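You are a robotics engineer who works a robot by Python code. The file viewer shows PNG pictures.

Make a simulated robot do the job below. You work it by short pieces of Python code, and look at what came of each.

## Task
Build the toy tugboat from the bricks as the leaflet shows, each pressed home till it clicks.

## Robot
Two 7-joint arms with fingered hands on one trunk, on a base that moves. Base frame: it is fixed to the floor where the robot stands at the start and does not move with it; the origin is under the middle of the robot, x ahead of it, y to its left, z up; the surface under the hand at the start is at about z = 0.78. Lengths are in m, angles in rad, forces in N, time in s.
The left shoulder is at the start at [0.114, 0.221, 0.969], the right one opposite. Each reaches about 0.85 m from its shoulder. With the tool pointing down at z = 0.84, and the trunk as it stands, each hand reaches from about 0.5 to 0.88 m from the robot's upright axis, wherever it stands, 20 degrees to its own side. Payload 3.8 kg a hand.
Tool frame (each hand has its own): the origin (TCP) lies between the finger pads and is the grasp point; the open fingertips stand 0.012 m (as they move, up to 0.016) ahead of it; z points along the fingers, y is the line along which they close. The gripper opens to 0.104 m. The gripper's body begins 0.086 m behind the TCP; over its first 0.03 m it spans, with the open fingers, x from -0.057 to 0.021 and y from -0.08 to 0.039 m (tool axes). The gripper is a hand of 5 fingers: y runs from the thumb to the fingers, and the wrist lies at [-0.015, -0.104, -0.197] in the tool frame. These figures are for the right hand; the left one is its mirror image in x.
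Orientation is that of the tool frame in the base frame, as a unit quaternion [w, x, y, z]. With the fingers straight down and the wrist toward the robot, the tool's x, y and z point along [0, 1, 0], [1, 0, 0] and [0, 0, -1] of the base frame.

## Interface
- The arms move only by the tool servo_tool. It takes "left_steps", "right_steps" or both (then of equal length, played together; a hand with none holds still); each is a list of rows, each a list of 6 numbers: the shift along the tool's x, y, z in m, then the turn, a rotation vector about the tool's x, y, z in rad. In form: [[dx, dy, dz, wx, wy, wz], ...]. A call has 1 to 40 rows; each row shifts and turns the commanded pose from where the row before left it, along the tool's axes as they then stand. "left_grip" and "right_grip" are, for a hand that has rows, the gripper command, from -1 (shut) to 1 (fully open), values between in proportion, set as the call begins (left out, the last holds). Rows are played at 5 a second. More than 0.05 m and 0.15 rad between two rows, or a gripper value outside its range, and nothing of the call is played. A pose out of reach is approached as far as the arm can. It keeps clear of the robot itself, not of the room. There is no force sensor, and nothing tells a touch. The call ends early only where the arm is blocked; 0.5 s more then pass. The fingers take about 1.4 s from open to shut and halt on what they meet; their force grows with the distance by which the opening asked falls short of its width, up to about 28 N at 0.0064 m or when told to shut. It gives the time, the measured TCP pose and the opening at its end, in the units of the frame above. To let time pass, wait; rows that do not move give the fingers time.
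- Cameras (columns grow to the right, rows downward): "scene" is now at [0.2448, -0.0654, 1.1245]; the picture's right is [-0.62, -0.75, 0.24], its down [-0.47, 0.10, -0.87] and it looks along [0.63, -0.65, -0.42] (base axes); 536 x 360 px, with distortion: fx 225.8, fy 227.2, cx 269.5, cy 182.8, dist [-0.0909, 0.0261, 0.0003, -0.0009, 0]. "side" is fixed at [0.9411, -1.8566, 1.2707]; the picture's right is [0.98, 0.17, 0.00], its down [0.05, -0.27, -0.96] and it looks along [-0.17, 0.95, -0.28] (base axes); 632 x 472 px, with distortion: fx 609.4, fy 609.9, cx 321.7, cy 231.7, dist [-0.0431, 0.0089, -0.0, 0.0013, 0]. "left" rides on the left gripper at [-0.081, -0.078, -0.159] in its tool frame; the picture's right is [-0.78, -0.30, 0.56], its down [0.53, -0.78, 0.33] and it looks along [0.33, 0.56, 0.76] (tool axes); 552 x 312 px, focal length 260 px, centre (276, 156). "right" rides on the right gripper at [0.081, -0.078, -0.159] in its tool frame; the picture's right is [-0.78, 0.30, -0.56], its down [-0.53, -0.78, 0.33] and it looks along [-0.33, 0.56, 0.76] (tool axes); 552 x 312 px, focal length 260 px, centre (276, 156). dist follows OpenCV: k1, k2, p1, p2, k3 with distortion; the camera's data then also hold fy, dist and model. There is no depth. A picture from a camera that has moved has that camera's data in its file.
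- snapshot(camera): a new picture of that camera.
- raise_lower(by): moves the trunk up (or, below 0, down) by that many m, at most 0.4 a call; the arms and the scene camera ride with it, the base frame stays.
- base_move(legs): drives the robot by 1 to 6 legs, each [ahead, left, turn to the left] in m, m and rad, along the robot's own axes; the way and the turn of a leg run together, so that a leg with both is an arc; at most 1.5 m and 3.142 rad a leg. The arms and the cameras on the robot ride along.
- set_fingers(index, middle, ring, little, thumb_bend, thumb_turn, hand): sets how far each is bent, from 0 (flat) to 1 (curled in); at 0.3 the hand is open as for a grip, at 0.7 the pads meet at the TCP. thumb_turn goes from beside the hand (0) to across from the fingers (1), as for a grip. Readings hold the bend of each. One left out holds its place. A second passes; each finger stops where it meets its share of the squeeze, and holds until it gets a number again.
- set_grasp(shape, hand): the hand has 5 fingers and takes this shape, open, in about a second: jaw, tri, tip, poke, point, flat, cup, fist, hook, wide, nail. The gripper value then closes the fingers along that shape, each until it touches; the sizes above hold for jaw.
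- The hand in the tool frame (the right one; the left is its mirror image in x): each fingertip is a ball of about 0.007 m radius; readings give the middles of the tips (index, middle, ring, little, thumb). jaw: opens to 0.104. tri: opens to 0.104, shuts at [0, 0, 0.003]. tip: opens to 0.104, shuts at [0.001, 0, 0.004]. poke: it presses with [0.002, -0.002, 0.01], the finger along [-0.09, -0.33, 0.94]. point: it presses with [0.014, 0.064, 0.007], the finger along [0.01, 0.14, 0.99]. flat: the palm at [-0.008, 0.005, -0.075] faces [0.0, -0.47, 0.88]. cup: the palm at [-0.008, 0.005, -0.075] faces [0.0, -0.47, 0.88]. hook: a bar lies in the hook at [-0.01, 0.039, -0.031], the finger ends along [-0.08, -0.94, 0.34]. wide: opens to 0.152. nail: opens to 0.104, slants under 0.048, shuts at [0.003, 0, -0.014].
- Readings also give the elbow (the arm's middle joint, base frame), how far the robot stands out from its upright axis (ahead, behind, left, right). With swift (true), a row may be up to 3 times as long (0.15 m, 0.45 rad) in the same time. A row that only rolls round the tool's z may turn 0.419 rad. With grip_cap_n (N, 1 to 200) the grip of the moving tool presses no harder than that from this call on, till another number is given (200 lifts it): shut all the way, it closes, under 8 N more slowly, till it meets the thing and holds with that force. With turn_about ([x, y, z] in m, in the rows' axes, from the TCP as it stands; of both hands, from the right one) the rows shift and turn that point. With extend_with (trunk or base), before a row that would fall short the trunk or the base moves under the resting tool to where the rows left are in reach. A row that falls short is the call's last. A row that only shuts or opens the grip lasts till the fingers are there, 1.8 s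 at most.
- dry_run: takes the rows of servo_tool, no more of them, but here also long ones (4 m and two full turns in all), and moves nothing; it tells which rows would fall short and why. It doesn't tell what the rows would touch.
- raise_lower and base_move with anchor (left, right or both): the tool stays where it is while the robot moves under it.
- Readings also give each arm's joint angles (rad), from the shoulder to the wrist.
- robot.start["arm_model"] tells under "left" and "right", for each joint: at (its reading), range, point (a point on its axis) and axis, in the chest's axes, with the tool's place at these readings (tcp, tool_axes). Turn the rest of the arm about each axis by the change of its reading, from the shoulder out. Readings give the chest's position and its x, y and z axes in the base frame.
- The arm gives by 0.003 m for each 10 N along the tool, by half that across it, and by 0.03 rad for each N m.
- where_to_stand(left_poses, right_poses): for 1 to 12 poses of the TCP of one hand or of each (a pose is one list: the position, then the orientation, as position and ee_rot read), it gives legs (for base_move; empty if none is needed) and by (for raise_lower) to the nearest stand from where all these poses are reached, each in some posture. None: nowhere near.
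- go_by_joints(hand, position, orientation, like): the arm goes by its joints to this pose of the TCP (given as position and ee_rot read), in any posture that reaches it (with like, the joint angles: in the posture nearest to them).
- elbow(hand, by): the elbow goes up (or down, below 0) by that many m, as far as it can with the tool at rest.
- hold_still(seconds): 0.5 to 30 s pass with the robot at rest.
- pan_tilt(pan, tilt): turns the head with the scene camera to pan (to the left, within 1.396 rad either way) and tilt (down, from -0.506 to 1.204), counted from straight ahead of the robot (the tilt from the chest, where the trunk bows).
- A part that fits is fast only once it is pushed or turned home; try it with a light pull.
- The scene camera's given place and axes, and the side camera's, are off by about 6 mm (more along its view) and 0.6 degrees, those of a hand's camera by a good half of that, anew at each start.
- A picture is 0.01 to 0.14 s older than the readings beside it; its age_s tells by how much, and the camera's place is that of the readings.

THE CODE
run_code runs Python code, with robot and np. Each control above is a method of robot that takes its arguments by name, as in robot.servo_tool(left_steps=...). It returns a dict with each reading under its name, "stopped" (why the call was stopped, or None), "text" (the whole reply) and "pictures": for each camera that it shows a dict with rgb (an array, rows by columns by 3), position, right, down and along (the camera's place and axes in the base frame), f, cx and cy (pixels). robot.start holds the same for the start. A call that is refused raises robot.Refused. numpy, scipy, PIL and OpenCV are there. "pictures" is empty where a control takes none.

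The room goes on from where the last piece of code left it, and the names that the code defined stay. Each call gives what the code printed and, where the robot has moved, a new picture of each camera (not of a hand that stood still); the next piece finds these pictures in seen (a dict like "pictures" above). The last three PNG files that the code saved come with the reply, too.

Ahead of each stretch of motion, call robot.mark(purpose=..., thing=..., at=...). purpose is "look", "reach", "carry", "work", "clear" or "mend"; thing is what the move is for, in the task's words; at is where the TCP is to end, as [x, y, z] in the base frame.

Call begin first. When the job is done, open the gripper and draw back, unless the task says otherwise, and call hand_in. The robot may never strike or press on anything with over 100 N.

Request:
begin()

```text
The code runs in /workdir/runs/start0.
clock: 0.0
left_position: [0.5012, -0.0882, 1.0526]
left_ee_rot: [-0.001, 0.707, 0.707, 0.0]
left_finger_gap: 0.1037
left_shape: jaw
left_bend: [0.3, 0.3, 0.3, 0.3, 0.3, 0.97]
left_fingertips: [[-0.0063, 0.059, 0.0034], [0.0107, 0.0588, 0.0041], [0.0284, 0.0592, 0.0], [0.043, 0.057, -0.0187], [0.0009, -0.0593, 0.0014]]
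left_joint angles: [2.286, 0.049, -1.068, 1.504, 1.197, -2.011, 1.293]
left_elbow: [0.3847, 0.2116, 1.0796]
right_position: [0.3838, -0.4236, 1.02]
right_ee_rot: [0.001, 0.707, 0.707, 0.001]
right_finger_gap: 0.1035
right_shape: jaw
right_bend: [0.3, 0.3, 0.3, 0.3, 0.3, 0.97]
right_fingertips: [[0.0067, 0.0584, 0.0029], [-0.0114, 0.0591, 0.0039], [-0.028, 0.0585, -0.0002], [-0.0435, 0.0577, -0.0192], [-0.0001, -0.0587, 0.0016]]
right_joint angles: [1.381, 2.279, -0.456, 2.068, 2.166, -1.278, 0.117]
right_elbow: [-0.0247, -0.4483, 1.0887]
trunk travel left (down, up): [-0.075, 0.381]
robot x, y, heading: [-0.0, 0.0006, 0.001]
stands out: [0.576, 0.316, 0.295, 0.521]
chest position: [0.0784, 0.0001, 0.9842]
chest axes: [[0.9295, 0.0, -0.3689], [0.0, 1.0, 0.0001], [0.3689, -0.0001, 0.9295]]
head pan, tilt: [-0.724, 0.157]
at 0 s; pictures: scene, right, left, side
```

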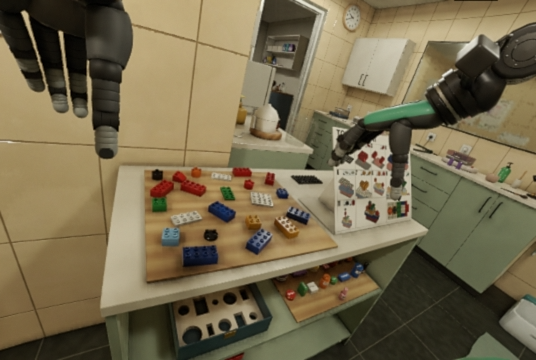

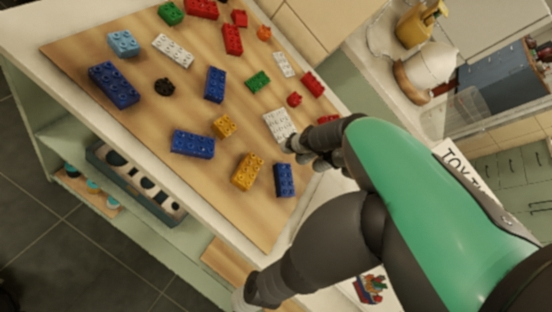

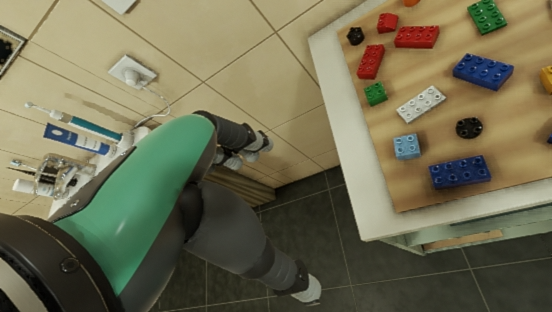

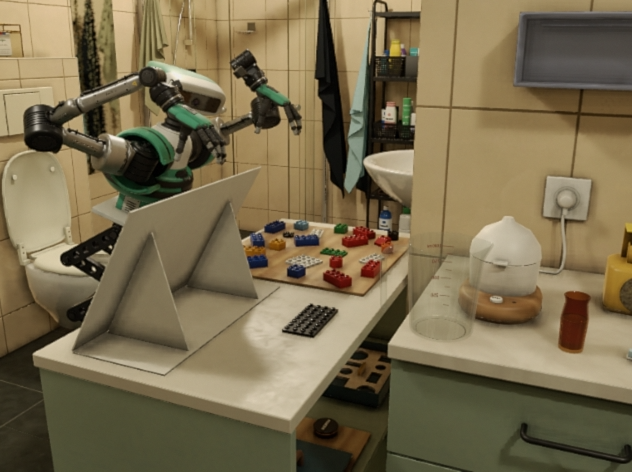

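```python
import numpy as np, cv2
from PIL import Image
print(robot.start.keys())
for k,p in robot.start['pictures'].items():
    print(k,{a:(b if a!='rgb' else b.shape) for a,b in p.items()})
def up(p,name,s=3,box=None):
    im=p['rgb'] if isinstance(p,dict) else p
    if box: im=im[box[1]:box[3],box[0]:box[2]]
    Image.fromarray(im).resize((int(im.shape[1]*s),int(im.shape[0]*s)),Image.LANCZOS).save(name)
P=robot.start['pictures']
up(P['scene'],'a.png',5,(120,110,440,300))
up(P['right'],'b.png',3)
up(P['side'],'c.png',4,(200,180,450,360))
print(robot.start['arm_model'])
```

```text
dict_keys(['stopped', 'text', 'clock', 'left_position', 'left_ee_rot', 'left_finger_gap', 'left_shape', 'left_bend', 'left_fingertips', 'left_joint angles', 'left_elbow', 'right_position', 'right_ee_rot', 'right_finger_gap', 'right_shape', 'right_bend', 'right_fingertips', 'right_joint angles', 'right_elbow', 'trunk travel left (down, up)', 'robot x, y, heading', 'stands out', 'chest position', 'chest axes', 'head pan, tilt', 'pictures', 'arm_model'])
scene {'position': array([ 0.2448, -0.0654,  1.1245]), 'right': array([-0.6159, -0.749 ,  0.2443]), 'down': array([-0.4731,  0.1036, -0.8749]), 'along': array([ 0.63  , -0.6544, -0.4182]), 'f': 225.8, 'cx': 269.5, 'cy': 182.8, 'fy': 227.2, 'dist': array([-0.0909,  0.0261,  0.0003, -0.0009,  0.    ]), 'model': 'radial', 'age_s': 0.103, 'rgb': (360, 536, 3)}
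right {'position': array([ 0.3063, -0.3431,  1.1786]), 'right': array([ 0.2958, -0.7769,  0.5558]), 'down': array([-0.7779, -0.5337, -0.3318]), 'along': array([ 0.5544, -0.3342, -0.7622]), 'f': 259.6, 'cx': 276.0, 'cy': 156.0, 'age_s': 0.096, 'rgb': (312, 552, 3)}
left {'position': array([ 0.4213, -0.1695,  1.2108]), 'right': array([-0.2957, -0.7759, -0.5571]), 'down': array([-0.7773,  0.5346, -0.3319]), 'along': array([ 0.5553,  0.3348, -0.7612]), 'f': 259.6, 'cx': 276.0, 'cy': 156.0, 'age_s': 0.103, 'rgb': (312, 552, 3)}
side {'position': array([ 0.9411, -1.8566,  1.2707]), 'right': array([0.985 , 0.1725, 0.    ]), 'down': array([ 0.0481, -0.2748, -0.9603]), 'along': array([-0.1657,  0.9459, -0.279 ]), 'f': 609.4, 'cx': 321.7, 'cy': 231.7, 'fy': 609.9, 'dist': array([-0.0431,  0.0089, -0.    ,  0.0013,  0.    ]), 'model': 'radial', 'age_s': 0.096, 'rgb': (472, 632, 3)}
{'left': {'at': [2.28656, 0.04904, -1.06867, 1.505, 1.1966, -2.0101, 1.29259], 'range': [[-1.15192, 2.96706], [-0.40143, 2.56563], [-2.56563, 2.56563], [0.03491, 2.51327], [-2.86234, 2.86234], [-2.00713, 2.00713], [-3.00197, 3.00197]], 'point': [[0.0396, 0.1522, 0.0001], [0.0396, 0.2212, 0.0001], [0.1057, 0.2255, 0.0576], [0.2513, 0.2097, 0.2032], [0.2496, 0.1215, 0.2673], [0.1976, -0.0726, 0.364], [0.2445, -0.0726, 0.3354]], 'axis': [[0.0, -1.0, 0.0001], [-0.6564, 0.0001, 0.7544], [-0.7535, -0.0491, -0.6556], [0.5931, -0.4809, -0.6457], [0.2334, 0.8703, -0.4337], [-0.5004, -0.275, -0.821], [-0.8539, -0.0003, 0.5205]], 'slides': [False, False, False, False, False, False, False], 'tcp': [0.3674, -0.0876, 0.2192], 'tool_axes': [[-0.0004, 1.0, -0.0002], [0.9296, 0.0005, 0.3687], [0.3687, 0.0, -0.9296]]}, 'right': {'at': [1.38056, 2.27992, -0.45466, 2.06839, 2.16648, -1.27706, 0.11624], 'range': [[-1.15192,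 2.96706], [-0.40143, 2.56563], [-2.56563, 2.56563], [0.03491, 2.51327], [-2.86234, 2.86234], [-2.00713, 2.00713], [-3.00197, 3.00197]], 'point': [[0.0396, -0.152, 0.0002], [0.0396, -0.221, 0.0002], [-0.0164, -0.2875, 0.011], [-0.1324, -0.4511, 0.0604], [-0.0642, -0.4632, 0.1445], [0.1013, -0.4384, 0.292], [0.1483, -0.4384, 0.2634]], 'axis': [[0.0, -1.0, 0.0001], [-0.1888, -0.0001, -0.982], [-0.6395, -0.7589, 0.123], [-0.5866, 0.5851, 0.56], [0.7419, 0.1109, 0.6613], [0.0603, -0.9933, 0.099], [0.854, 0.0, -0.5203]], 'slides': [False, False, False, False, False, False, False], 'tcp': [0.2711, -0.4234, 0.1472], 'tool_axes': [[0.0, 1.0, 0.0], [0.9295, 0.0, 0.3689], [0.3689, 0.0, -0.9295]]}}
at 0 s; pictures: a.png, b.png, c.png
```

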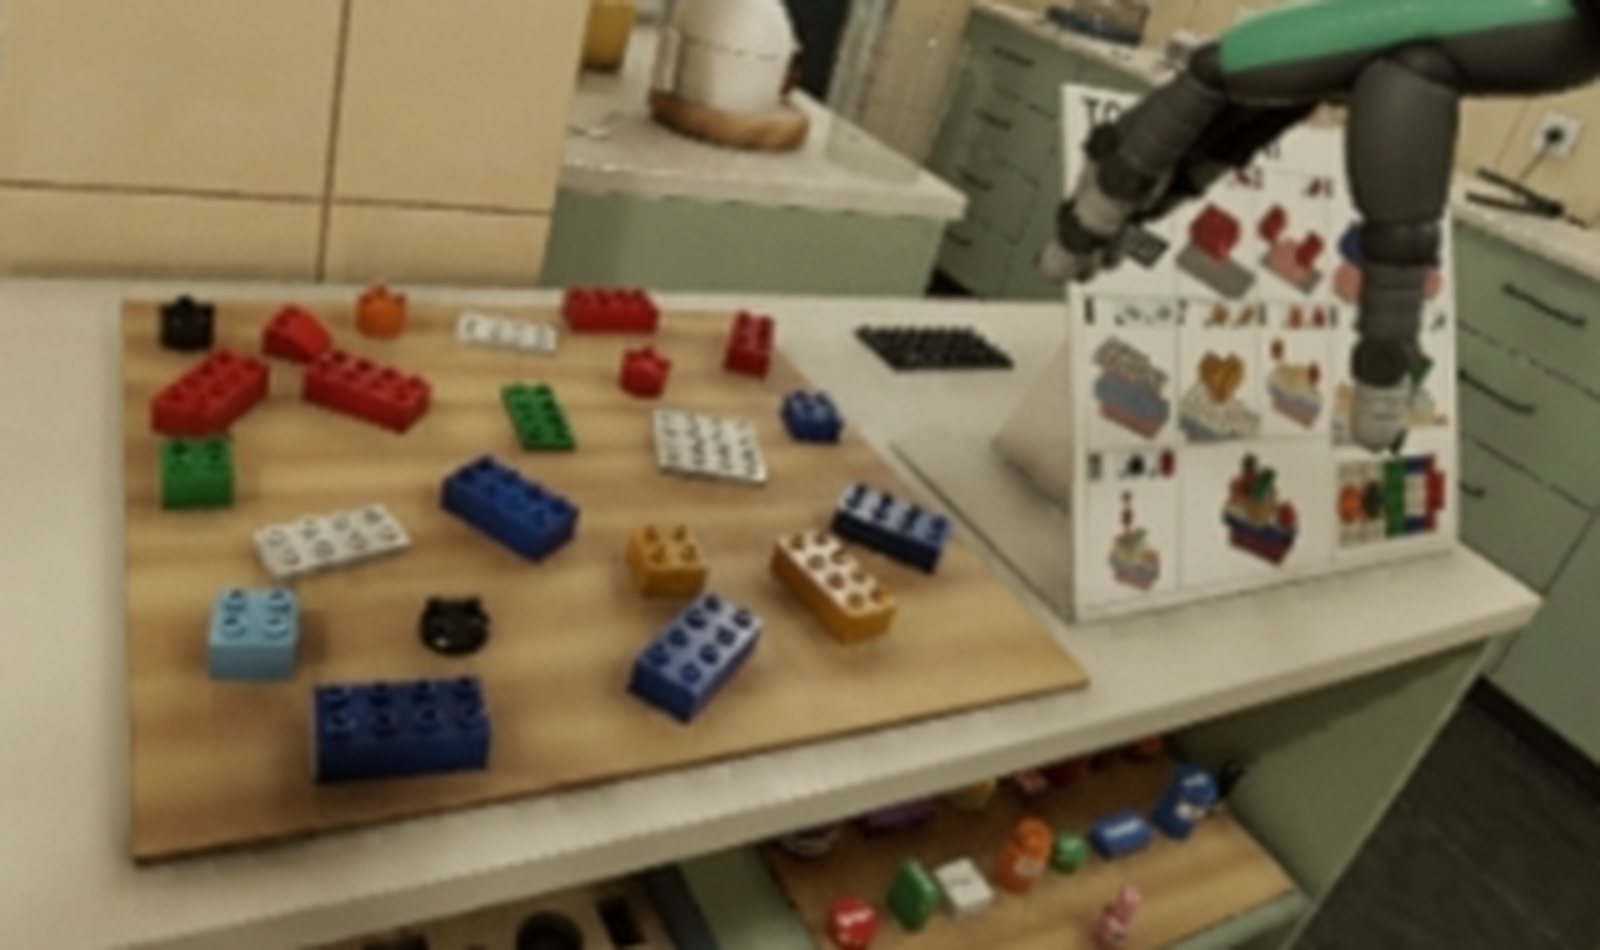

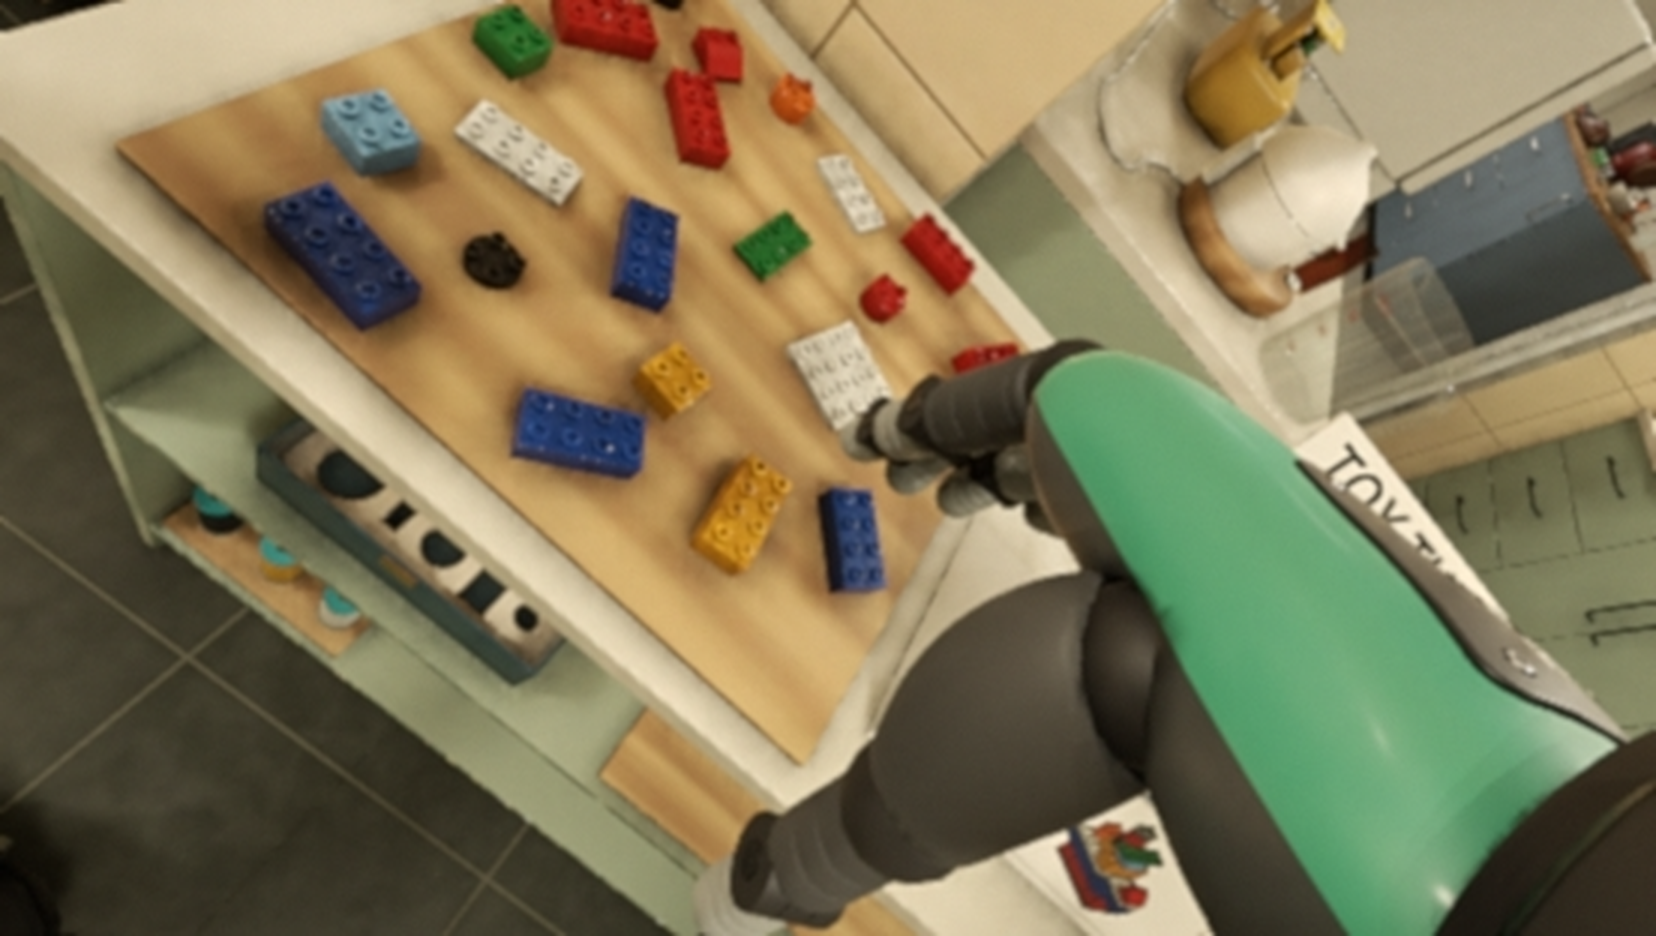

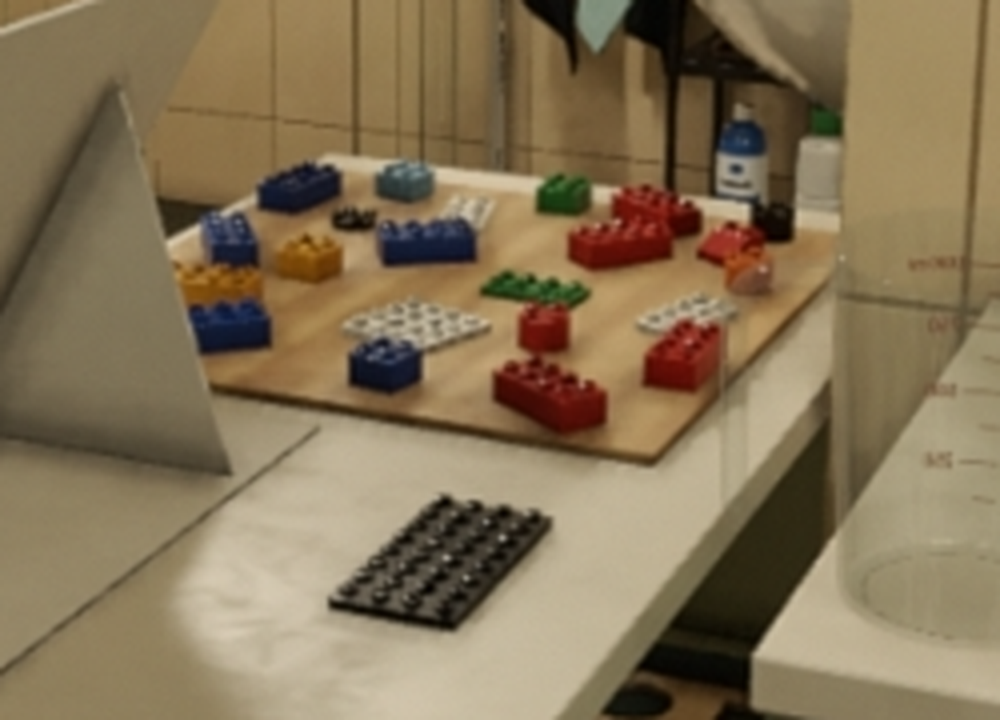

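```python
from scipy.spatial.transform import Rotation as Rot
from scipy.optimize import least_squares
def Kd(p):
    K=np.array([[p['f'],0,p['cx']],[0,p.get('fy',p['f']),p['cy']],[0,0,1.]])
    d=np.array(p.get('dist',np.zeros(5)),float)
    return K,d
def Rc(p):
    R=np.array([p['right'],p['down'],p['along']],float).T
    u,s,vt=np.linalg.svd(R); return u@vt
def ray(p,uv):
    K,d=Kd(p)
    n=cv2.undistortPointsIter(np.array(uv,float).reshape(-1,1,2),K,d,None,None,(3,100,1e-9)).reshape(-1,2)
    v=np.c_[n,np.ones(len(n))]@Rc(p).T
    return v/np.linalg.norm(v,axis=1,keepdims=True)
def onz(p,uv,z):
    v=ray(p,uv); o=np.array(p['position'])
    return o+v*((z-o[2])/v[:,2])[:,None]
def proj(p,X):
    K,d=Kd(p); X=np.array(X,float).reshape(-1,3)
    Y=(X-np.array(p['position']))@Rc(p)
    x=Y[:,0]/Y[:,2]; y=Y[:,1]/Y[:,2]; r2=x*x+y*y
    k=1+d[0]*r2+d[1]*r2*r2+d[4]*r2**3
    xd=x*k+2*d[2]*x*y+d[3]*(r2+2*x*x); yd=y*k+d[2]*(r2+2*y*y)+2*d[3]*x*y
    return np.c_[K[0,0]*xd+K[0,2],K[1,1]*yd+K[1,2]]
def tri(obs):
    A=np.zeros((3,3));b=np.zeros(3)
    for p,uv in obs:
        v=ray(p,[uv])[0];M=np.eye(3)-np.outer(v,v);A+=M;b+=M@np.array(p['position'])
    X=np.linalg.solve(A,b)
    return X,[np.round(proj(p,X)[0]-uv,1) for p,uv in obs]
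np.set_printoptions(precision=4,suppress=True,linewidth=160)
S=P['scene'];Rr=P['right'];L=P['left'];Sd=P['side']
sc=lambda x,y:(120+(x+.5)/5-.5,110+(y+.5)/5-.5)
print('board corner',tri([(S,sc(135,860)),(Rr,(119/3,148/3)),(L,(396,212))]))
print('board corner2',tri([(S,sc(1087,682)),(Rr,(803/3,763/3))]))
print('board far',tri([(S,sc(122,302)),(L,(338,31))]))
print('board far2',onz(Sd,[(200+653/4,180+460/4)],0.783))
print('leaflet TL',tri([(S,sc(1063,86)),(Rr,(1346/3,413/3)),(Sd,(253,168))]))
print('leaflet bottom',onz(S,[sc(1075,622),sc(1458,552)],0.78))
print('leaflet side',onz(Sd,[(73,352),(167,375),(279,287)],0.78))
print('plate',onz(Sd,[(200+330/4,180+603/4),(200+452/4,180+622/4),(200+552/4,180+517/4),(200+440/4,180+500/4)],0.785))
print('plate',onz(S,[sc(855,330),sc(893,371),sc(1013,366),sc(968,328)],0.785))
print('table',onz(Sd,[(33,355),(292,421),(412,246)],0.78), onz(S,[(100,306),(119,166),(428,229)],0.78))
def ortho(p,z,x0=0.3,x1=1.0,y0=-1.2,y1=-0.1,res=0.001):
    xs=np.arange(x1,x0,-res);ys=np.arange(y1,y0,-res)
    X,Y=np.meshgrid(xs,ys,indexing='ij')
    W=np.c_[X.ravel(),Y.ravel(),np.full(X.size,z)]
    uv=proj(p,W).astype(np.float32)
    beh=((W-np.array(p['position']))@np.array(p['along']))<0.02
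    uv[beh]=-100
    return cv2.remap(p['rgb'],uv[:,0].reshape(X.shape),uv[:,1].reshape(X.shape),cv2.INTER_CUBIC)
Image.fromarray(ortho(S,0.785,res=0.0008)).save('a.png')
Image.fromarray(ortho(Rr,0.785,res=0.0008)).save('b.png')
Image.fromarray(ortho(Sd,0.785,res=0.0008)).save('c.png')
```

```text
board corner (array([ 0.5213, -0.1328,  0.7781]), [array([0.7, 0.6]), array([ 0. , -0.8]), array([-0.4, -0.1])])
board corner2 (array([ 0.4226, -0.5699,  0.7751]), [array([1.6, 1.1]), array([ 0.4, -3. ])])
board far (array([ 0.9315, -0.229 ,  0.7773]), [array([1.6, 0.5]), array([-2.2,  0.6])])
board far2 [[ 0.8207 -0.6601  0.783 ]]
leaflet TL (array([ 0.5879, -0.6222,  1.0449]), [array([4.9, 1.1]), array([-5.8, -0.7]), array([ 5. , -2.2])])
leaflet bottom [[ 0.4605 -0.601   0.78  ]
 [ 0.37   -1.0167  0.78  ]]
leaflet side [[ 0.3544 -1.0009  0.78  ]
 [ 0.5474 -1.0449  0.78  ]
 [ 0.6323 -0.6385  0.78  ]]
plate [[ 0.6941 -0.8632  0.785 ]
 [ 0.7528 -0.8728  0.785 ]
 [ 0.7798 -0.7481  0.785 ]
 [ 0.7209 -0.7367  0.785 ]]
plate [[ 0.7873 -0.7376  0.785 ]
 [ 0.722  -0.7162  0.785 ]
 [ 0.7016 -0.8465  0.785 ]
 [ 0.7682 -0.8646  0.785 ]]
table [[ 0.2924 -1.024   0.78  ]
 [ 0.7722 -1.1339  0.78  ]
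 [ 0.9109 -0.2861  0.78  ]] [[ 0.5062 -0.0641  0.78  ]
 [ 0.9687 -0.1611  0.78  ]
 [ 0.3065 -1.0257  0.78  ]]
at 0 s; pictures: a.png, b.png, c.png
```

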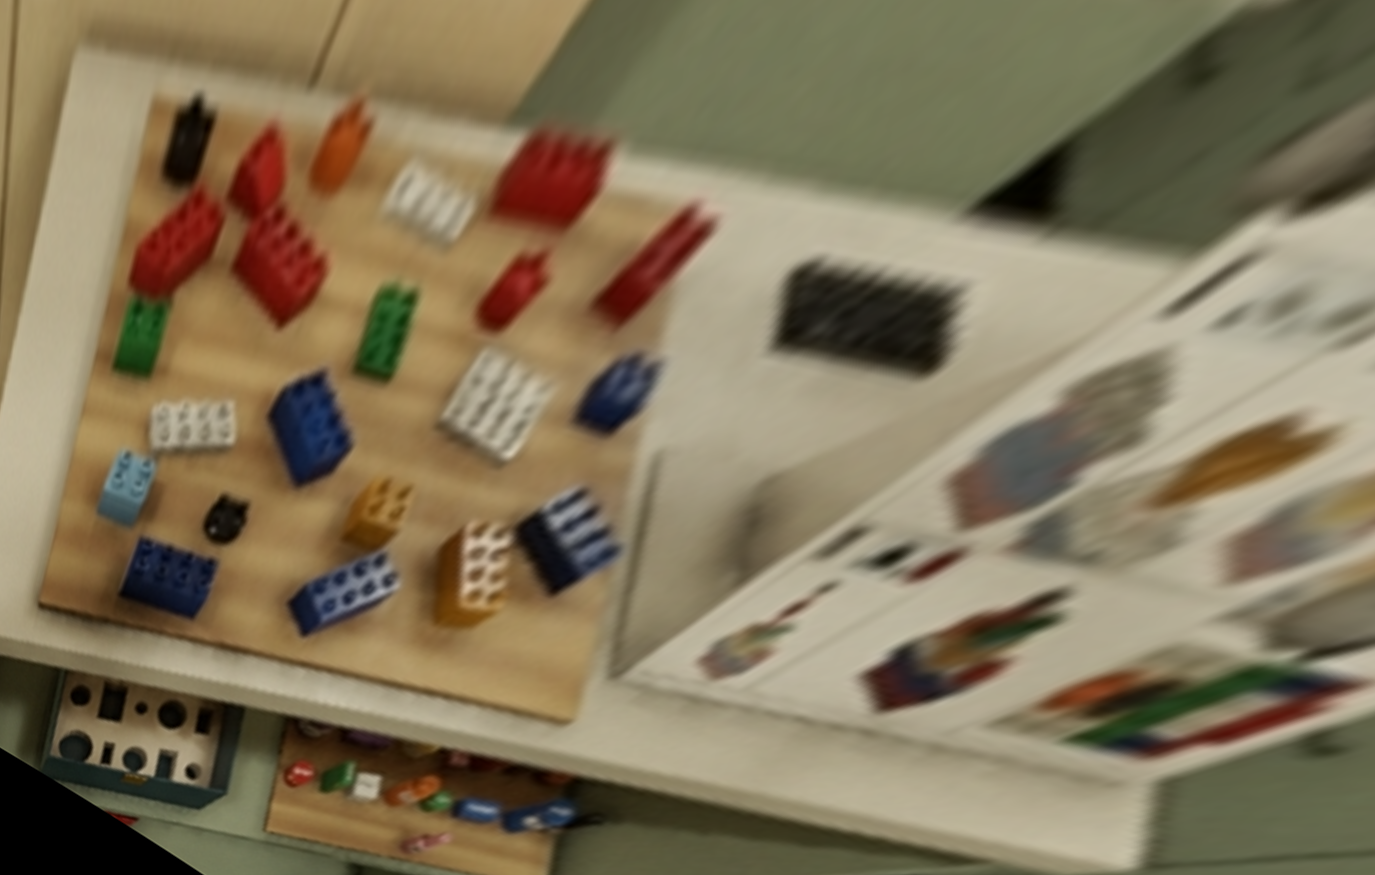

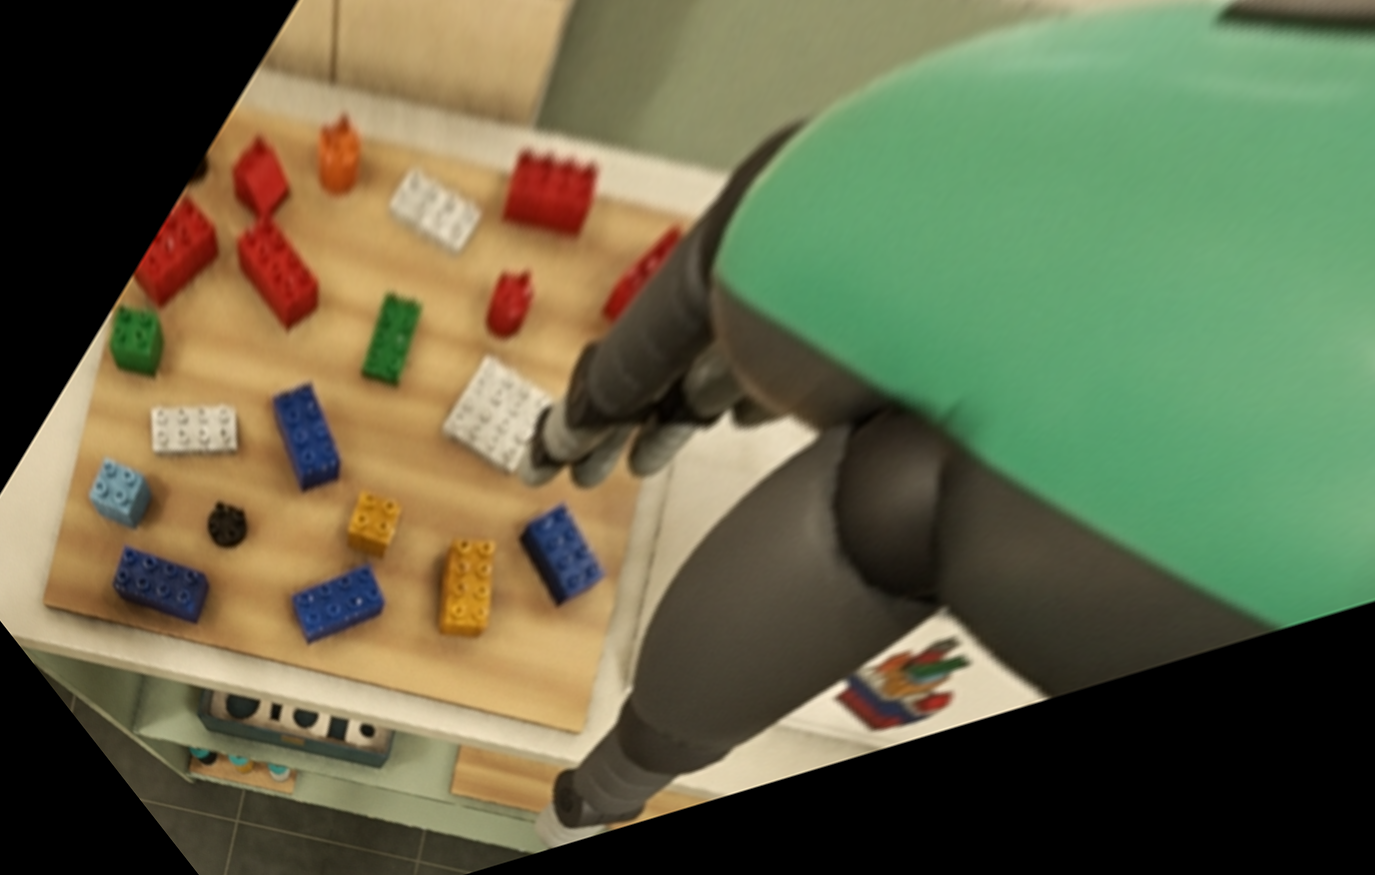

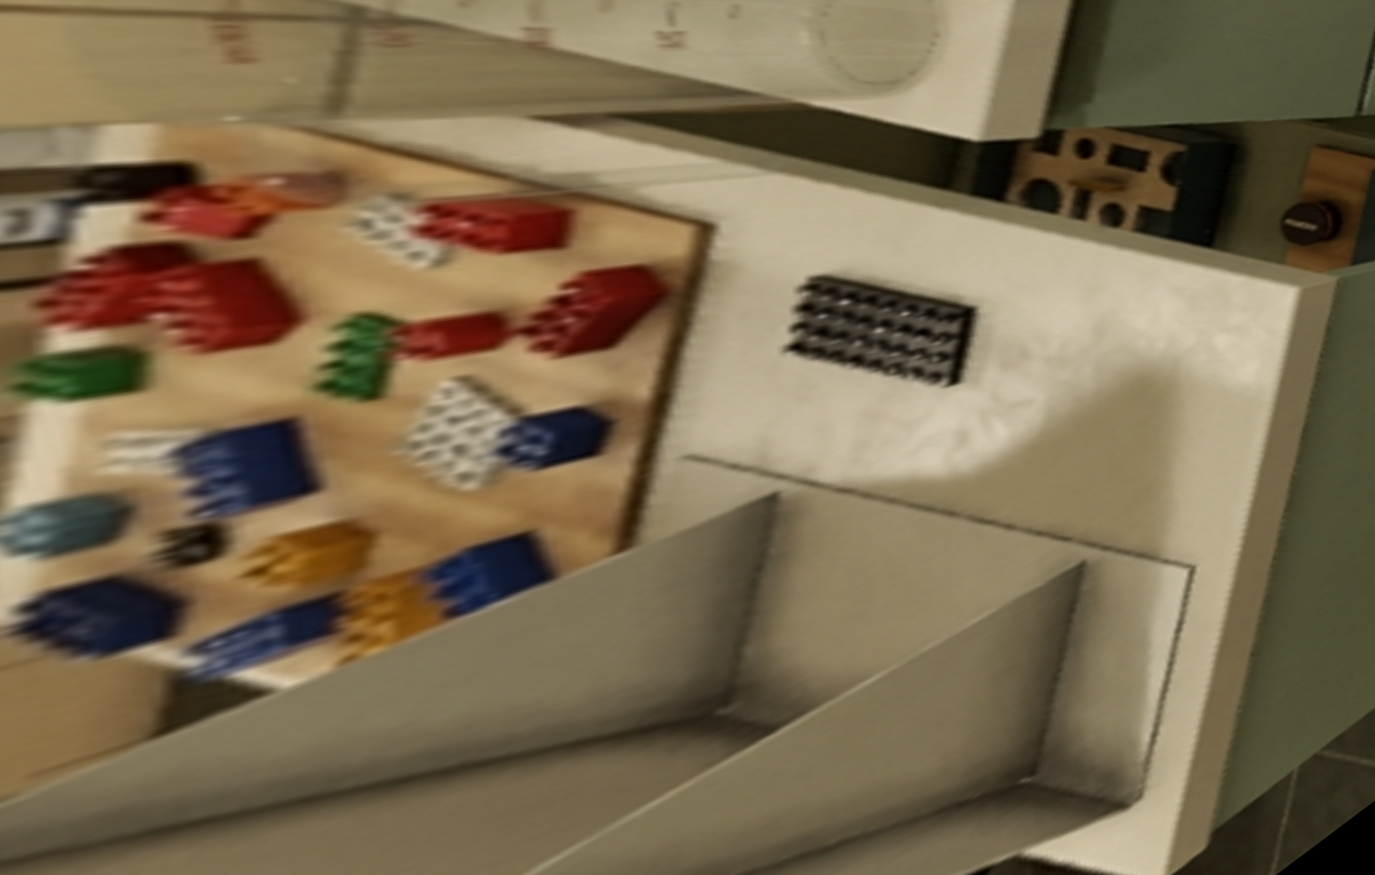

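```python
up(Sd,'a.png',3,(0,60,330,472))
for z in (0.4,0.2,0.0): print(z,onz(Sd,[(20,245),(60,250),(90,262),(60,325),(30,300)],z))
print(proj(Sd,[[0,0,0],[0,0,0.4],[0.3,0,0.3],[-0.3,-0.3,0.3],[0,-0.3,0.3],[0,-0.6,0.3],[-0.3,-0.6,0]]))
TH=np.radians(-12.7)
U=np.array([np.cos(TH),np.sin(TH),0]);V=np.array([-np.sin(TH),np.cos(TH),0]);Z=np.array([0,0,1.])
def W(u,v,z): return u*U+v*V+z*Z
def UV(X): X=np.array(X); return np.stack([X@U,X@V,X[...,2]],-1)
def q2R(q): return Rot.from_quat([q[1],q[2],q[3],q[0]]).as_matrix()
def R2q(R):
    q=Rot.from_matrix(R).as_quat(); return [q[3],q[0],q[1],q[2]]
def Rdown(yaw):
    y=np.array([np.cos(yaw),np.sin(yaw),0]);z=np.array([0,0,-1.]);return np.c_[np.cross(y,z),y,z]
def pose(p,R): return [float(a) for a in list(p)+R2q(R)]
for yaw in (0,-45,-90):
    for h in('left','right'):
        r=robot.where_to_stand(**{h+'_poses':[pose(W(0.898,-0.617,0.80),Rdown(TH+np.radians(yaw)))]})
        print(yaw,h,r['text'])
```

```text
0.4 [[-0.9685  0.6188  0.4   ]
 [-0.7301  0.582   0.4   ]
 [-0.4985  0.4491  0.4   ]
 [-0.2523 -0.1684  0.4   ]
 [-0.4903  0.0098  0.4   ]]
0.2 [[-1.4071  1.1874  0.2   ]
 [-1.114   1.1422  0.2   ]
 [-0.8291  0.9788  0.2   ]
 [-0.5264  0.2193  0.2   ]
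 [-0.8191  0.4385  0.2   ]]
0.0 [[-1.8458  1.756   0.    ]
 [-1.4979  1.7023  0.    ]
 [-1.1598  1.5084  0.    ]
 [-0.8006  0.6071  0.    ]
 [-1.1479  0.8672  0.    ]]
[[159.9005 409.2763]
 [151.0403 310.7462]
 [233.0914 343.2179]
 [ 27.5384 369.0458]
 [112.3183 377.9184]
 [ 57.6339 433.4162]
 [-20.4589 509.6364]]
0 left legs: [[0.075, -0.675, 0.0], [0.0, 0.0, -0.262]]
by: 0.0
0 right legs: [[0.15, -0.3, 0.0]]
by: 0.0
-45 left legs: [[0.075, -0.6, 0.0], [0.0, 0.0, -0.524]]
by: 0.0
-45 right legs: [[0.15, -0.225, 0.0]]
by: 0.0
-90 left legs: [[0.075, -0.525, 0.0], [0.0, 0.0, -1.047]]
by: 0.0
-90 right legs: [[0.15, -0.3, 0.0], [0.0, 0.0, 0.262]]
by: 0.0
at 0 s; pictures: scene, side, a.png
```

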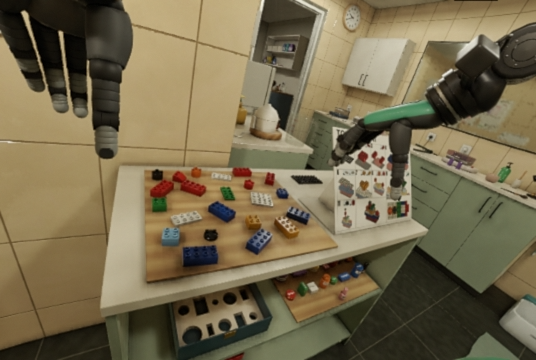

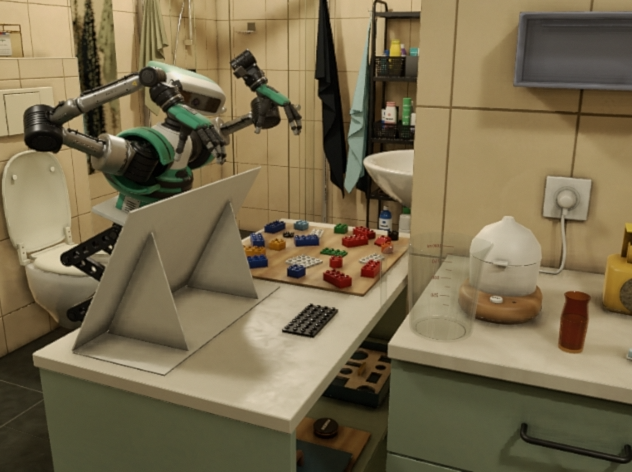

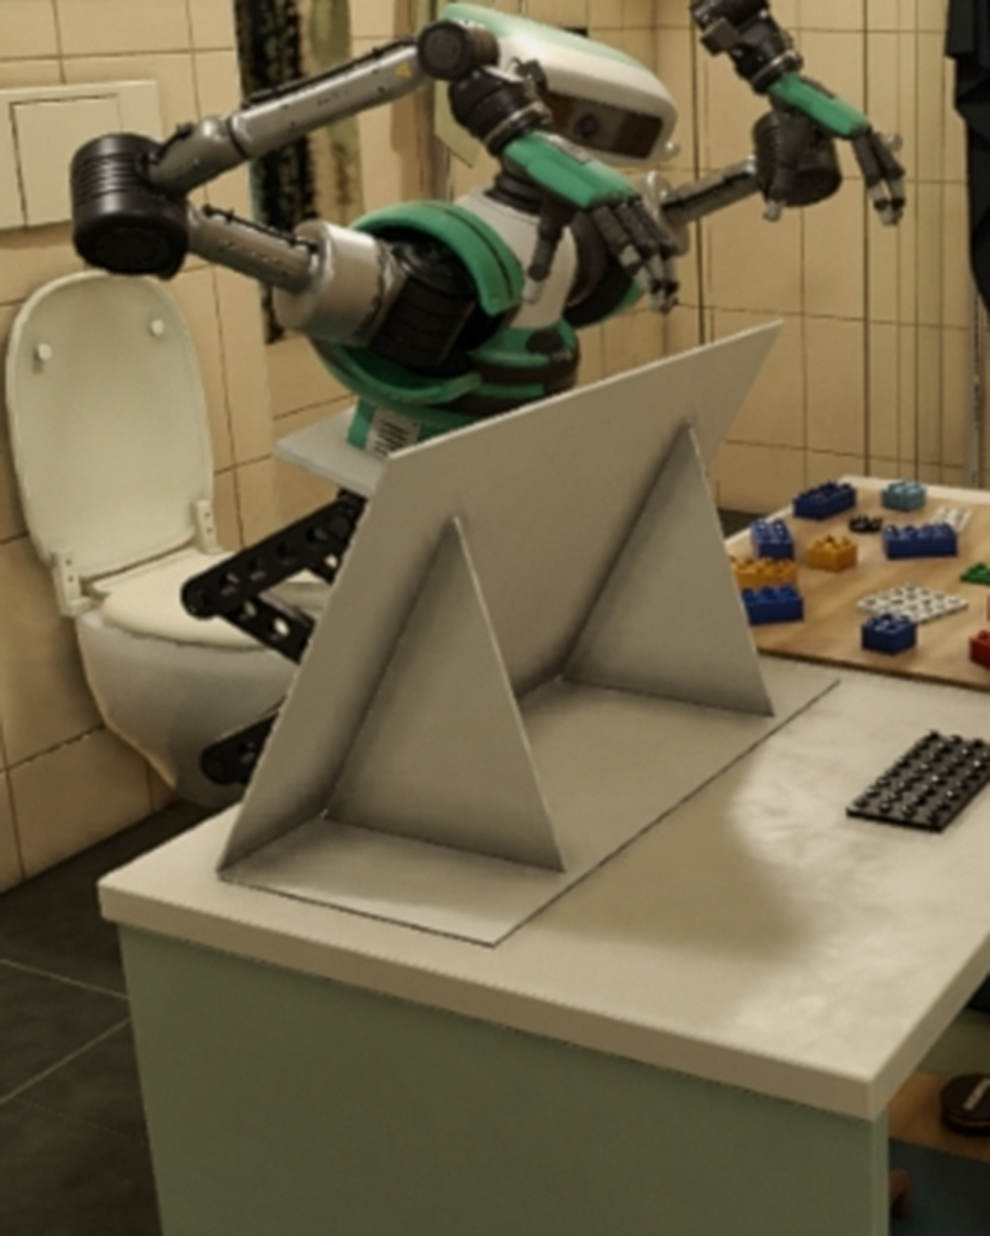

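```python
AM=robot.start['arm_model']
def skew(a): return np.array([[0,-a[2],a[1]],[a[2],0,-a[0]],[-a[1],a[0],0]])
def rod(a,t):
    K=skew(a); return np.eye(3)+np.sin(t)*K+(1-np.cos(t))*K@K
def orth(R):
    u,s,vt=np.linalg.svd(R); return u@vt
_M={h:dict(at=np.array(AM[h]['at']),pt=np.array(AM[h]['point']),ax=np.array(AM[h]['axis'])/np.linalg.norm(AM[h]['axis'],axis=1,keepdims=True),tcp=np.array(AM[h]['tcp']),R=orth(np.array(AM[h]['tool_axes']).T),rng=np.array(AM[h]['range'])) for h in('left','right')}
def chest(r): return np.array(r['chest position']),orth(np.array(r['chest axes']).T)
def fk(h,q,ch,jac=False):
    m=_M[h];R=ch[1].copy();t=ch[0].copy();pts=[];axs=[]
    for i in range(7):
        p=R@m['pt'][i]+t;a=R@m['ax'][i];pts.append(p);axs.append(a)
        Ri=rod(a,q[i]-m['at'][i]);R=Ri@R;t=Ri@(t-p)+p
    P_=R@m['tcp']+t;Rt=R@m['R'];pts=np.array(pts);axs=np.array(axs)
    if jac: return P_,Rt,pts,np.r_[np.cross(axs,P_-pts).T,axs.T]
    return P_,Rt,pts
def ik(h,p,R,ch,q0,it=60,marg=0.03):
    q=np.array(q0,float);rng=_M[h]['rng'];lo=rng[:,0]+marg;hi=rng[:,1]-marg
    for k in range(it):
        P_,Rt,pts,J=fk(h,q,ch,True)
        e=np.r_[p-P_,0.2*Rot.from_matrix(R@Rt.T).as_rotvec()];J[3:]*=0.2
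        if np.linalg.norm(e)<2e-4: break
        for _ in range(3):
            dq=J.T@np.linalg.solve(J@J.T+2e-4*np.eye(6),e)
            blk=((q<=lo)&(dq<0))|((q>=hi)&(dq>0))
            if not blk.any(): break
            J[:,blk]=0
        dq*=min(1,0.4/max(1e-9,abs(dq).max()))
        q=np.clip(q+dq,lo,hi)
    return q,np.linalg.norm(e)
last=robot.start
for h in('left','right'): print(fk(h,last[h+'_joint angles'],chest(last))[0],last[h+'_position'])
def leafc(x):
    o=np.array([x[0],x[1],0.782]);ex=np.array([np.sin(x[2]),-np.cos(x[2]),0]);back=np.array([np.cos(x[2]),np.sin(x[2]),0])
    ey=back*np.sin(x[3])+Z*np.cos(x[3]); return o,ex,ey,x[4],x[5]
def res(x):
    o,ex,ey,w,h=leafc(x);BL,BR,TL,TR=o,o+w*ex,o+h*ey,o+w*ex+h*ey
    return np.r_[(proj(S,[TL,BL,BR])-[[332.2,126.8],[334.6,234],[411.2,220]]).ravel(),(proj(Sd,[TL,TR,BR])-[[260.3,167],[129.3,212.7],[73,352]]).ravel()*.5,(proj(Rr,[TL])-[[448.7,137.7]]).ravel()]
f=least_squares(res,[0.46,-0.6,TH,0.45,0.42,0.297]);print(f.x,np.degrees(f.x[2:4]),f.fun)
LO,LX,LY,LW,LH=leafc(f.x);LN=np.cross(LX,LY);print(LN,UV(LO),UV(LO+LH*LY),UV(LO+LW*LX))
def leafview(p,x0=-0.01,x1=0.43,y0=-0.01,y1=0.31,res=0.0003):
    X,Y=np.meshgrid(np.arange(x0,x1,res),np.arange(y1,y0,-res))
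    Wp=LO+X.reshape(-1,1)*LX+Y.reshape(-1,1)*LY
    uv=proj(p,Wp).astype(np.float32)
    return cv2.remap(p['rgb'],uv[:,0].reshape(X.shape),uv[:,1].reshape(X.shape),cv2.INTER_LANCZOS4)
Image.fromarray(leafview(S,res=0.0004)).save('a.png')
```

```text
[ 0.5008 -0.0873  1.0524] [0.5012, -0.0882, 1.0526]
[ 0.3846 -0.4235  1.0206] [0.3838, -0.4236, 1.02]
[ 0.461  -0.6049 -0.2353  0.5082  0.4149  0.2996] [-13.4837  29.1199] [ 3.7045  0.1889  0.8879 -1.0043  1.0127  0.8898  1.2197  0.495  -0.189   0.5506  1.3451  0.7189 -0.7057 -1.5821]
[-0.8495  0.2037  0.4866] [ 0.5827 -0.4887  0.782 ] [ 0.7285 -0.4907  1.0437] [ 0.577  -0.9036  0.782 ]
at 0 s; pictures: a.png
```

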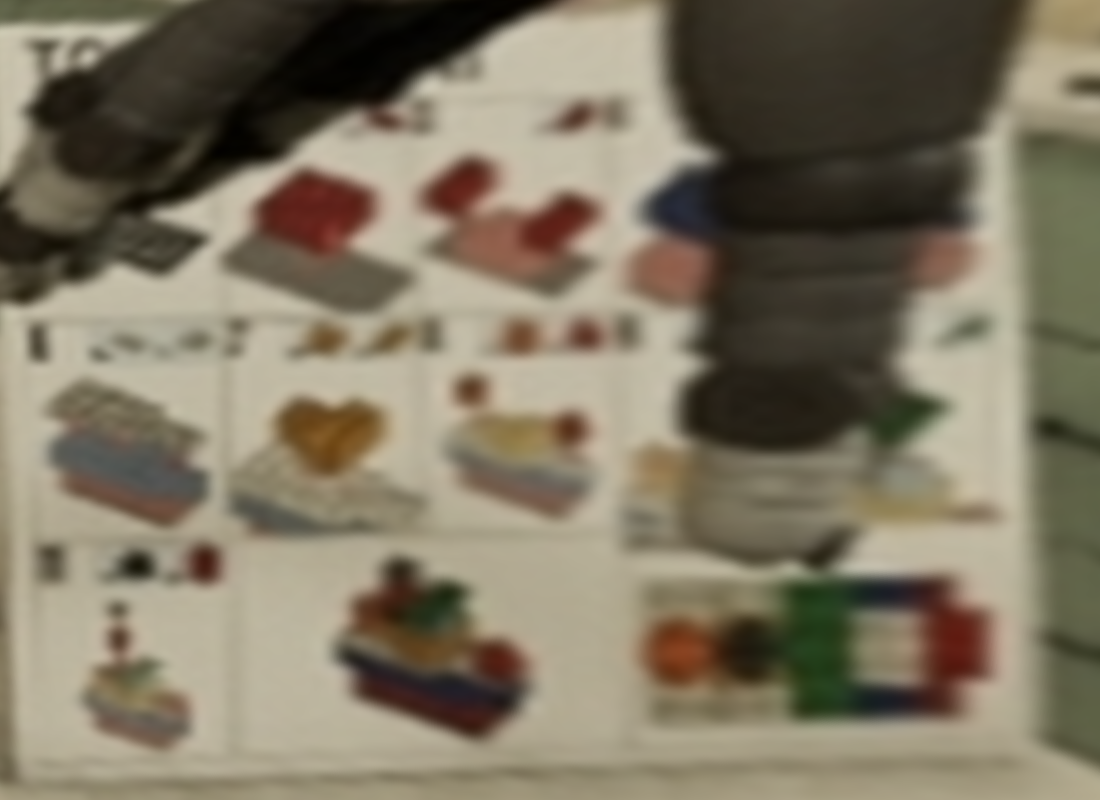

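```python
from scipy.optimize import minimize
CAMT={}
for h in('left','right'):
    Rt=q2R(last[h+'_ee_rot']);p=P[h]
    CAMT[h]=(Rt.T@(p['position']-np.array(last[h+'_position'])),Rt.T@Rc(p))
print(CAMT)
def camof(h,p,R):
    Rc_=R@CAMT[h][1]
    return dict(position=p+R@CAMT[h][0],right=Rc_[:,0],down=Rc_[:,1],along=Rc_[:,2],f=259.6,cx=276.,cy=156.)
free=np.array([(2,2),(550,2),(550,230),(440,142),(368,104),(300,116),(272,138),(290,175),(290,205),(275,245),(235,266),(222,310),(2,310)],np.float32)
HP=np.array([[0.006,0.066,0.01],[-0.03,0.066,0.01],[-0.05,0.064,-0.012],[0,-0.066,0.01],[0.024,0.074,-0.05],[-0.058,0.074,-0.05],[0.024,-0.068,-0.08],[-0.058,0.04,-0.12],[0.024,0.04,-0.12],[0.11,-0.078,-0.159],[-0.015,-0.104,-0.197],[-0.06,-0.1,-0.2]])
def viewcost(x,rect,det=False):
    p=x[:3];R=Rot.from_rotvec(x[3:]).as_matrix();c=camof('right',p,R)
    g=np.array([(a,b) for a in np.linspace(rect[0],rect[1],4) for b in np.linspace(rect[2],rect[3],4)])
    Wp=LO+g[:,:1]*LX+g[:,1:]*LY
    if ((Wp-c['position'])@c['along']).min()<0.03: return 1e3
    uv=proj(c,Wp);J=np.stack([proj(c,Wp+0.001*LX)-uv,proj(c,Wp+0.001*LY)-uv],-1)
    s=np.linalg.svd(J,compute_uv=False)[:,1]
    out=sum(max(0,-cv2.pointPolygonTest(free,(float(a),float(b)),True)) for a,b in uv)
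    H=p+HP@R.T
    cl=min(((H-LO)@LN).min(),(H[:,2]-0.78).min())
    cost=-(0.5*s.min()+0.5*s.mean())+0.01*out+40*max(0,0.035-cl)
    if det: return s.min(),s.mean(),out,cl
    return cost
rng=np.random.default_rng(0)
R0=q2R(last['right_ee_rot']);ch=chest(last)
sol=[]
for rect in [(0.01,0.25,0.09,0.27)]:
  for t in range(40):
    R=Rot.from_rotvec(rng.normal(size=3)*0.7).as_matrix()@R0
    c=camof('right',np.zeros(3),R);d=ray(c,[(140,150)])[0]
    if d@LN>-0.6: continue
    p=LO+LX*(rect[0]+rect[1])/2+LY*(rect[2]+rect[3])/2-0.24*d-c['position']
    x=np.r_[p,Rot.from_matrix(R).as_rotvec()]
    o=minimize(lambda y:viewcost(x+y*[.1,.1,.1,1,1,1],rect),np.zeros(6),method='Nelder-Mead',options=dict(maxfev=700,initial_simplex=np.r_[np.zeros((1,6)),0.15*np.eye(6)]))
    x=x+o.x*[.1,.1,.1,1,1,1];R=Rot.from_rotvec(x[3:]).as_matrix()
    q,e=ik('right',x[:3],R,ch,last['right_joint angles'])
    print(np.round(viewcost(x,rect,True),3),UV(x[:3]),'rot',round(np.degrees(Rot.from_matrix(R@R0.T).magnitude())),'z',UV(R[:,2]),'y',UV(R[:,1]),round(e,4))
    sol.append(x)
```

```text
{'left': (array([-0.0811, -0.0801, -0.1582]), array([[-0.7768,  0.5341,  0.3338],
       [-0.295 , -0.7768,  0.5564],
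       [ 0.5564,  0.3337,  0.7609]])), 'right': (array([ 0.0805, -0.0771, -0.1588]), array([[-0.7769, -0.5336, -0.3342],
       [ 0.2974, -0.7788,  0.5522],
       [-0.555 ,  0.3296,  0.7638]]))}
[0.932 1.035 0.012 0.035] [ 0.6468 -0.673   1.0658] rot 50 z [ 0.5508 -0.2923 -0.7818] y [0.6536 0.7335 0.1862] 0.0198
[0.928 0.985 0.    0.035] [ 0.6324 -0.7107  1.0469] rot 33 z [ 0.4669 -0.0349 -0.8836] y [0.7704 0.5066 0.3871] 0.0499
[0.921 1.075 0.    0.035] [ 0.6438 -0.6861  1.0518] rot 50 z [ 0.6051 -0.2682 -0.7496] y [0.656  0.7015 0.2785] 0.0127
[0.919 1.014 0.    0.035] [ 0.6382 -0.6809  1.0513] rot 46 z [ 0.5335 -0.2471 -0.8089] y [0.6766 0.6986 0.2328] 0.0215
[0.703 1.012 0.001 0.045] [ 0.573  -0.6888  0.9631] rot 46 z [ 0.4143  0.239  -0.8782] y [ 0.8522 -0.4405  0.2822] 0.0
[0.947 1.1   0.    0.035] [ 0.656  -0.6541  1.0748] rot 56 z [ 0.618  -0.3371 -0.7103] y [0.6145 0.7706 0.1689] 0.0026
[0.95  1.095 0.    0.035] [ 0.6565 -0.6534  1.0766] rot 55 z [ 0.6094 -0.3333 -0.7194] y [0.6171 0.7691 0.1665] 0.0042
[0.948 1.098 0.    0.035] [ 0.6563 -0.6523  1.0757] rot 56 z [ 0.6152 -0.3355 -0.7135] y [0.6145 0.771  0.1674] 0.0026
[0.95  1.085 0.    0.035] [ 0.6582 -0.6487  1.082 ] rot 55 z [ 0.5936 -0.3399 -0.7295] y [0.6216 0.7694 0.1473] 0.0051
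[0.908 1.041 0.    0.035] [ 0.6433 -0.6077  1.0572] rot 70 z [ 0.6431 -0.4726 -0.6025] y [ 0.5294  0.8429 -0.096 ] 0.0001
[0.915 1.027 0.    0.035] [ 0.5537 -0.7176  0.905 ] rot 55 z [ 0.5737  0.4136 -0.7069] y [ 0.8073 -0.4313  0.4028] 0.0001
[0.936 1.064 0.    0.035] [ 0.6487 -0.6754  1.0645] rot 49 z [ 0.5785 -0.268  -0.7704] y [0.6568 0.7131 0.2451] 0.0181
[0.934 0.98  0.    0.035] [ 0.6437 -0.6819  1.0692] rot 38 z [ 0.453  -0.1556 -0.8778] y [0.7266 0.6349 0.2625] 0.058
[0.926 0.933 0.    0.035] [ 0.6336 -0.598   1.0581] rot 70 z [ 0.4902 -0.5309 -0.6913] y [ 0.4758  0.8275 -0.2981] 0.0001
[0.949 1.06  0.    0.037] [ 0.6576 -0.665   1.0883] rot 54 z [ 0.5715 -0.3436 -0.7452] y [0.626  0.7697 0.1252] 0.0257
[0.529 0.992 0.    0.06 ] [ 0.5739 -0.6375  0.9624] rot 62 z [ 0.5446 -0.0459 -0.8374] y [ 0.6286 -0.6387  0.4438] 0.0
[0.96  1.039 0.    0.035] [ 0.6649 -0.6491  1.1021] rot 53 z [ 0.5338 -0.3446 -0.7722] y [0.6239 0.7769 0.0846] 0.0304
[0.915 1.019 0.    0.035] [ 0.5464 -0.7092  0.8918] rot 58 z [ 0.591   0.4377 -0.6776] y [ 0.7925 -0.4719  0.3864] 0.0
[0.951 1.044 0.    0.035] [ 0.6649 -0.6358  1.1016] rot 53 z [ 0.5356 -0.3464 -0.7701] y [0.6328 0.7685 0.0944] 0.0223
[0.913 1.089 0.    0.035] [ 0.644  -0.6805  1.0486] rot 52 z [ 0.6302 -0.2801 -0.7241] y [0.6423 0.7121 0.2835] 0.0059
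[0.936 1.059 0.    0.035] [ 0.6527 -0.6315  1.0743] rot 62 z [ 0.6056 -0.4099 -0.6821] y [0.5769 0.8165 0.0215] 0.0001
[0.914 1.058 0.    0.039] [ 0.6408 -0.6928  1.0556] rot 49 z [ 0.5974 -0.2696 -0.7553] y [0.6619 0.6975 0.2746] 0.0193
at 0 s; pictures: none, as the robot has not moved
```

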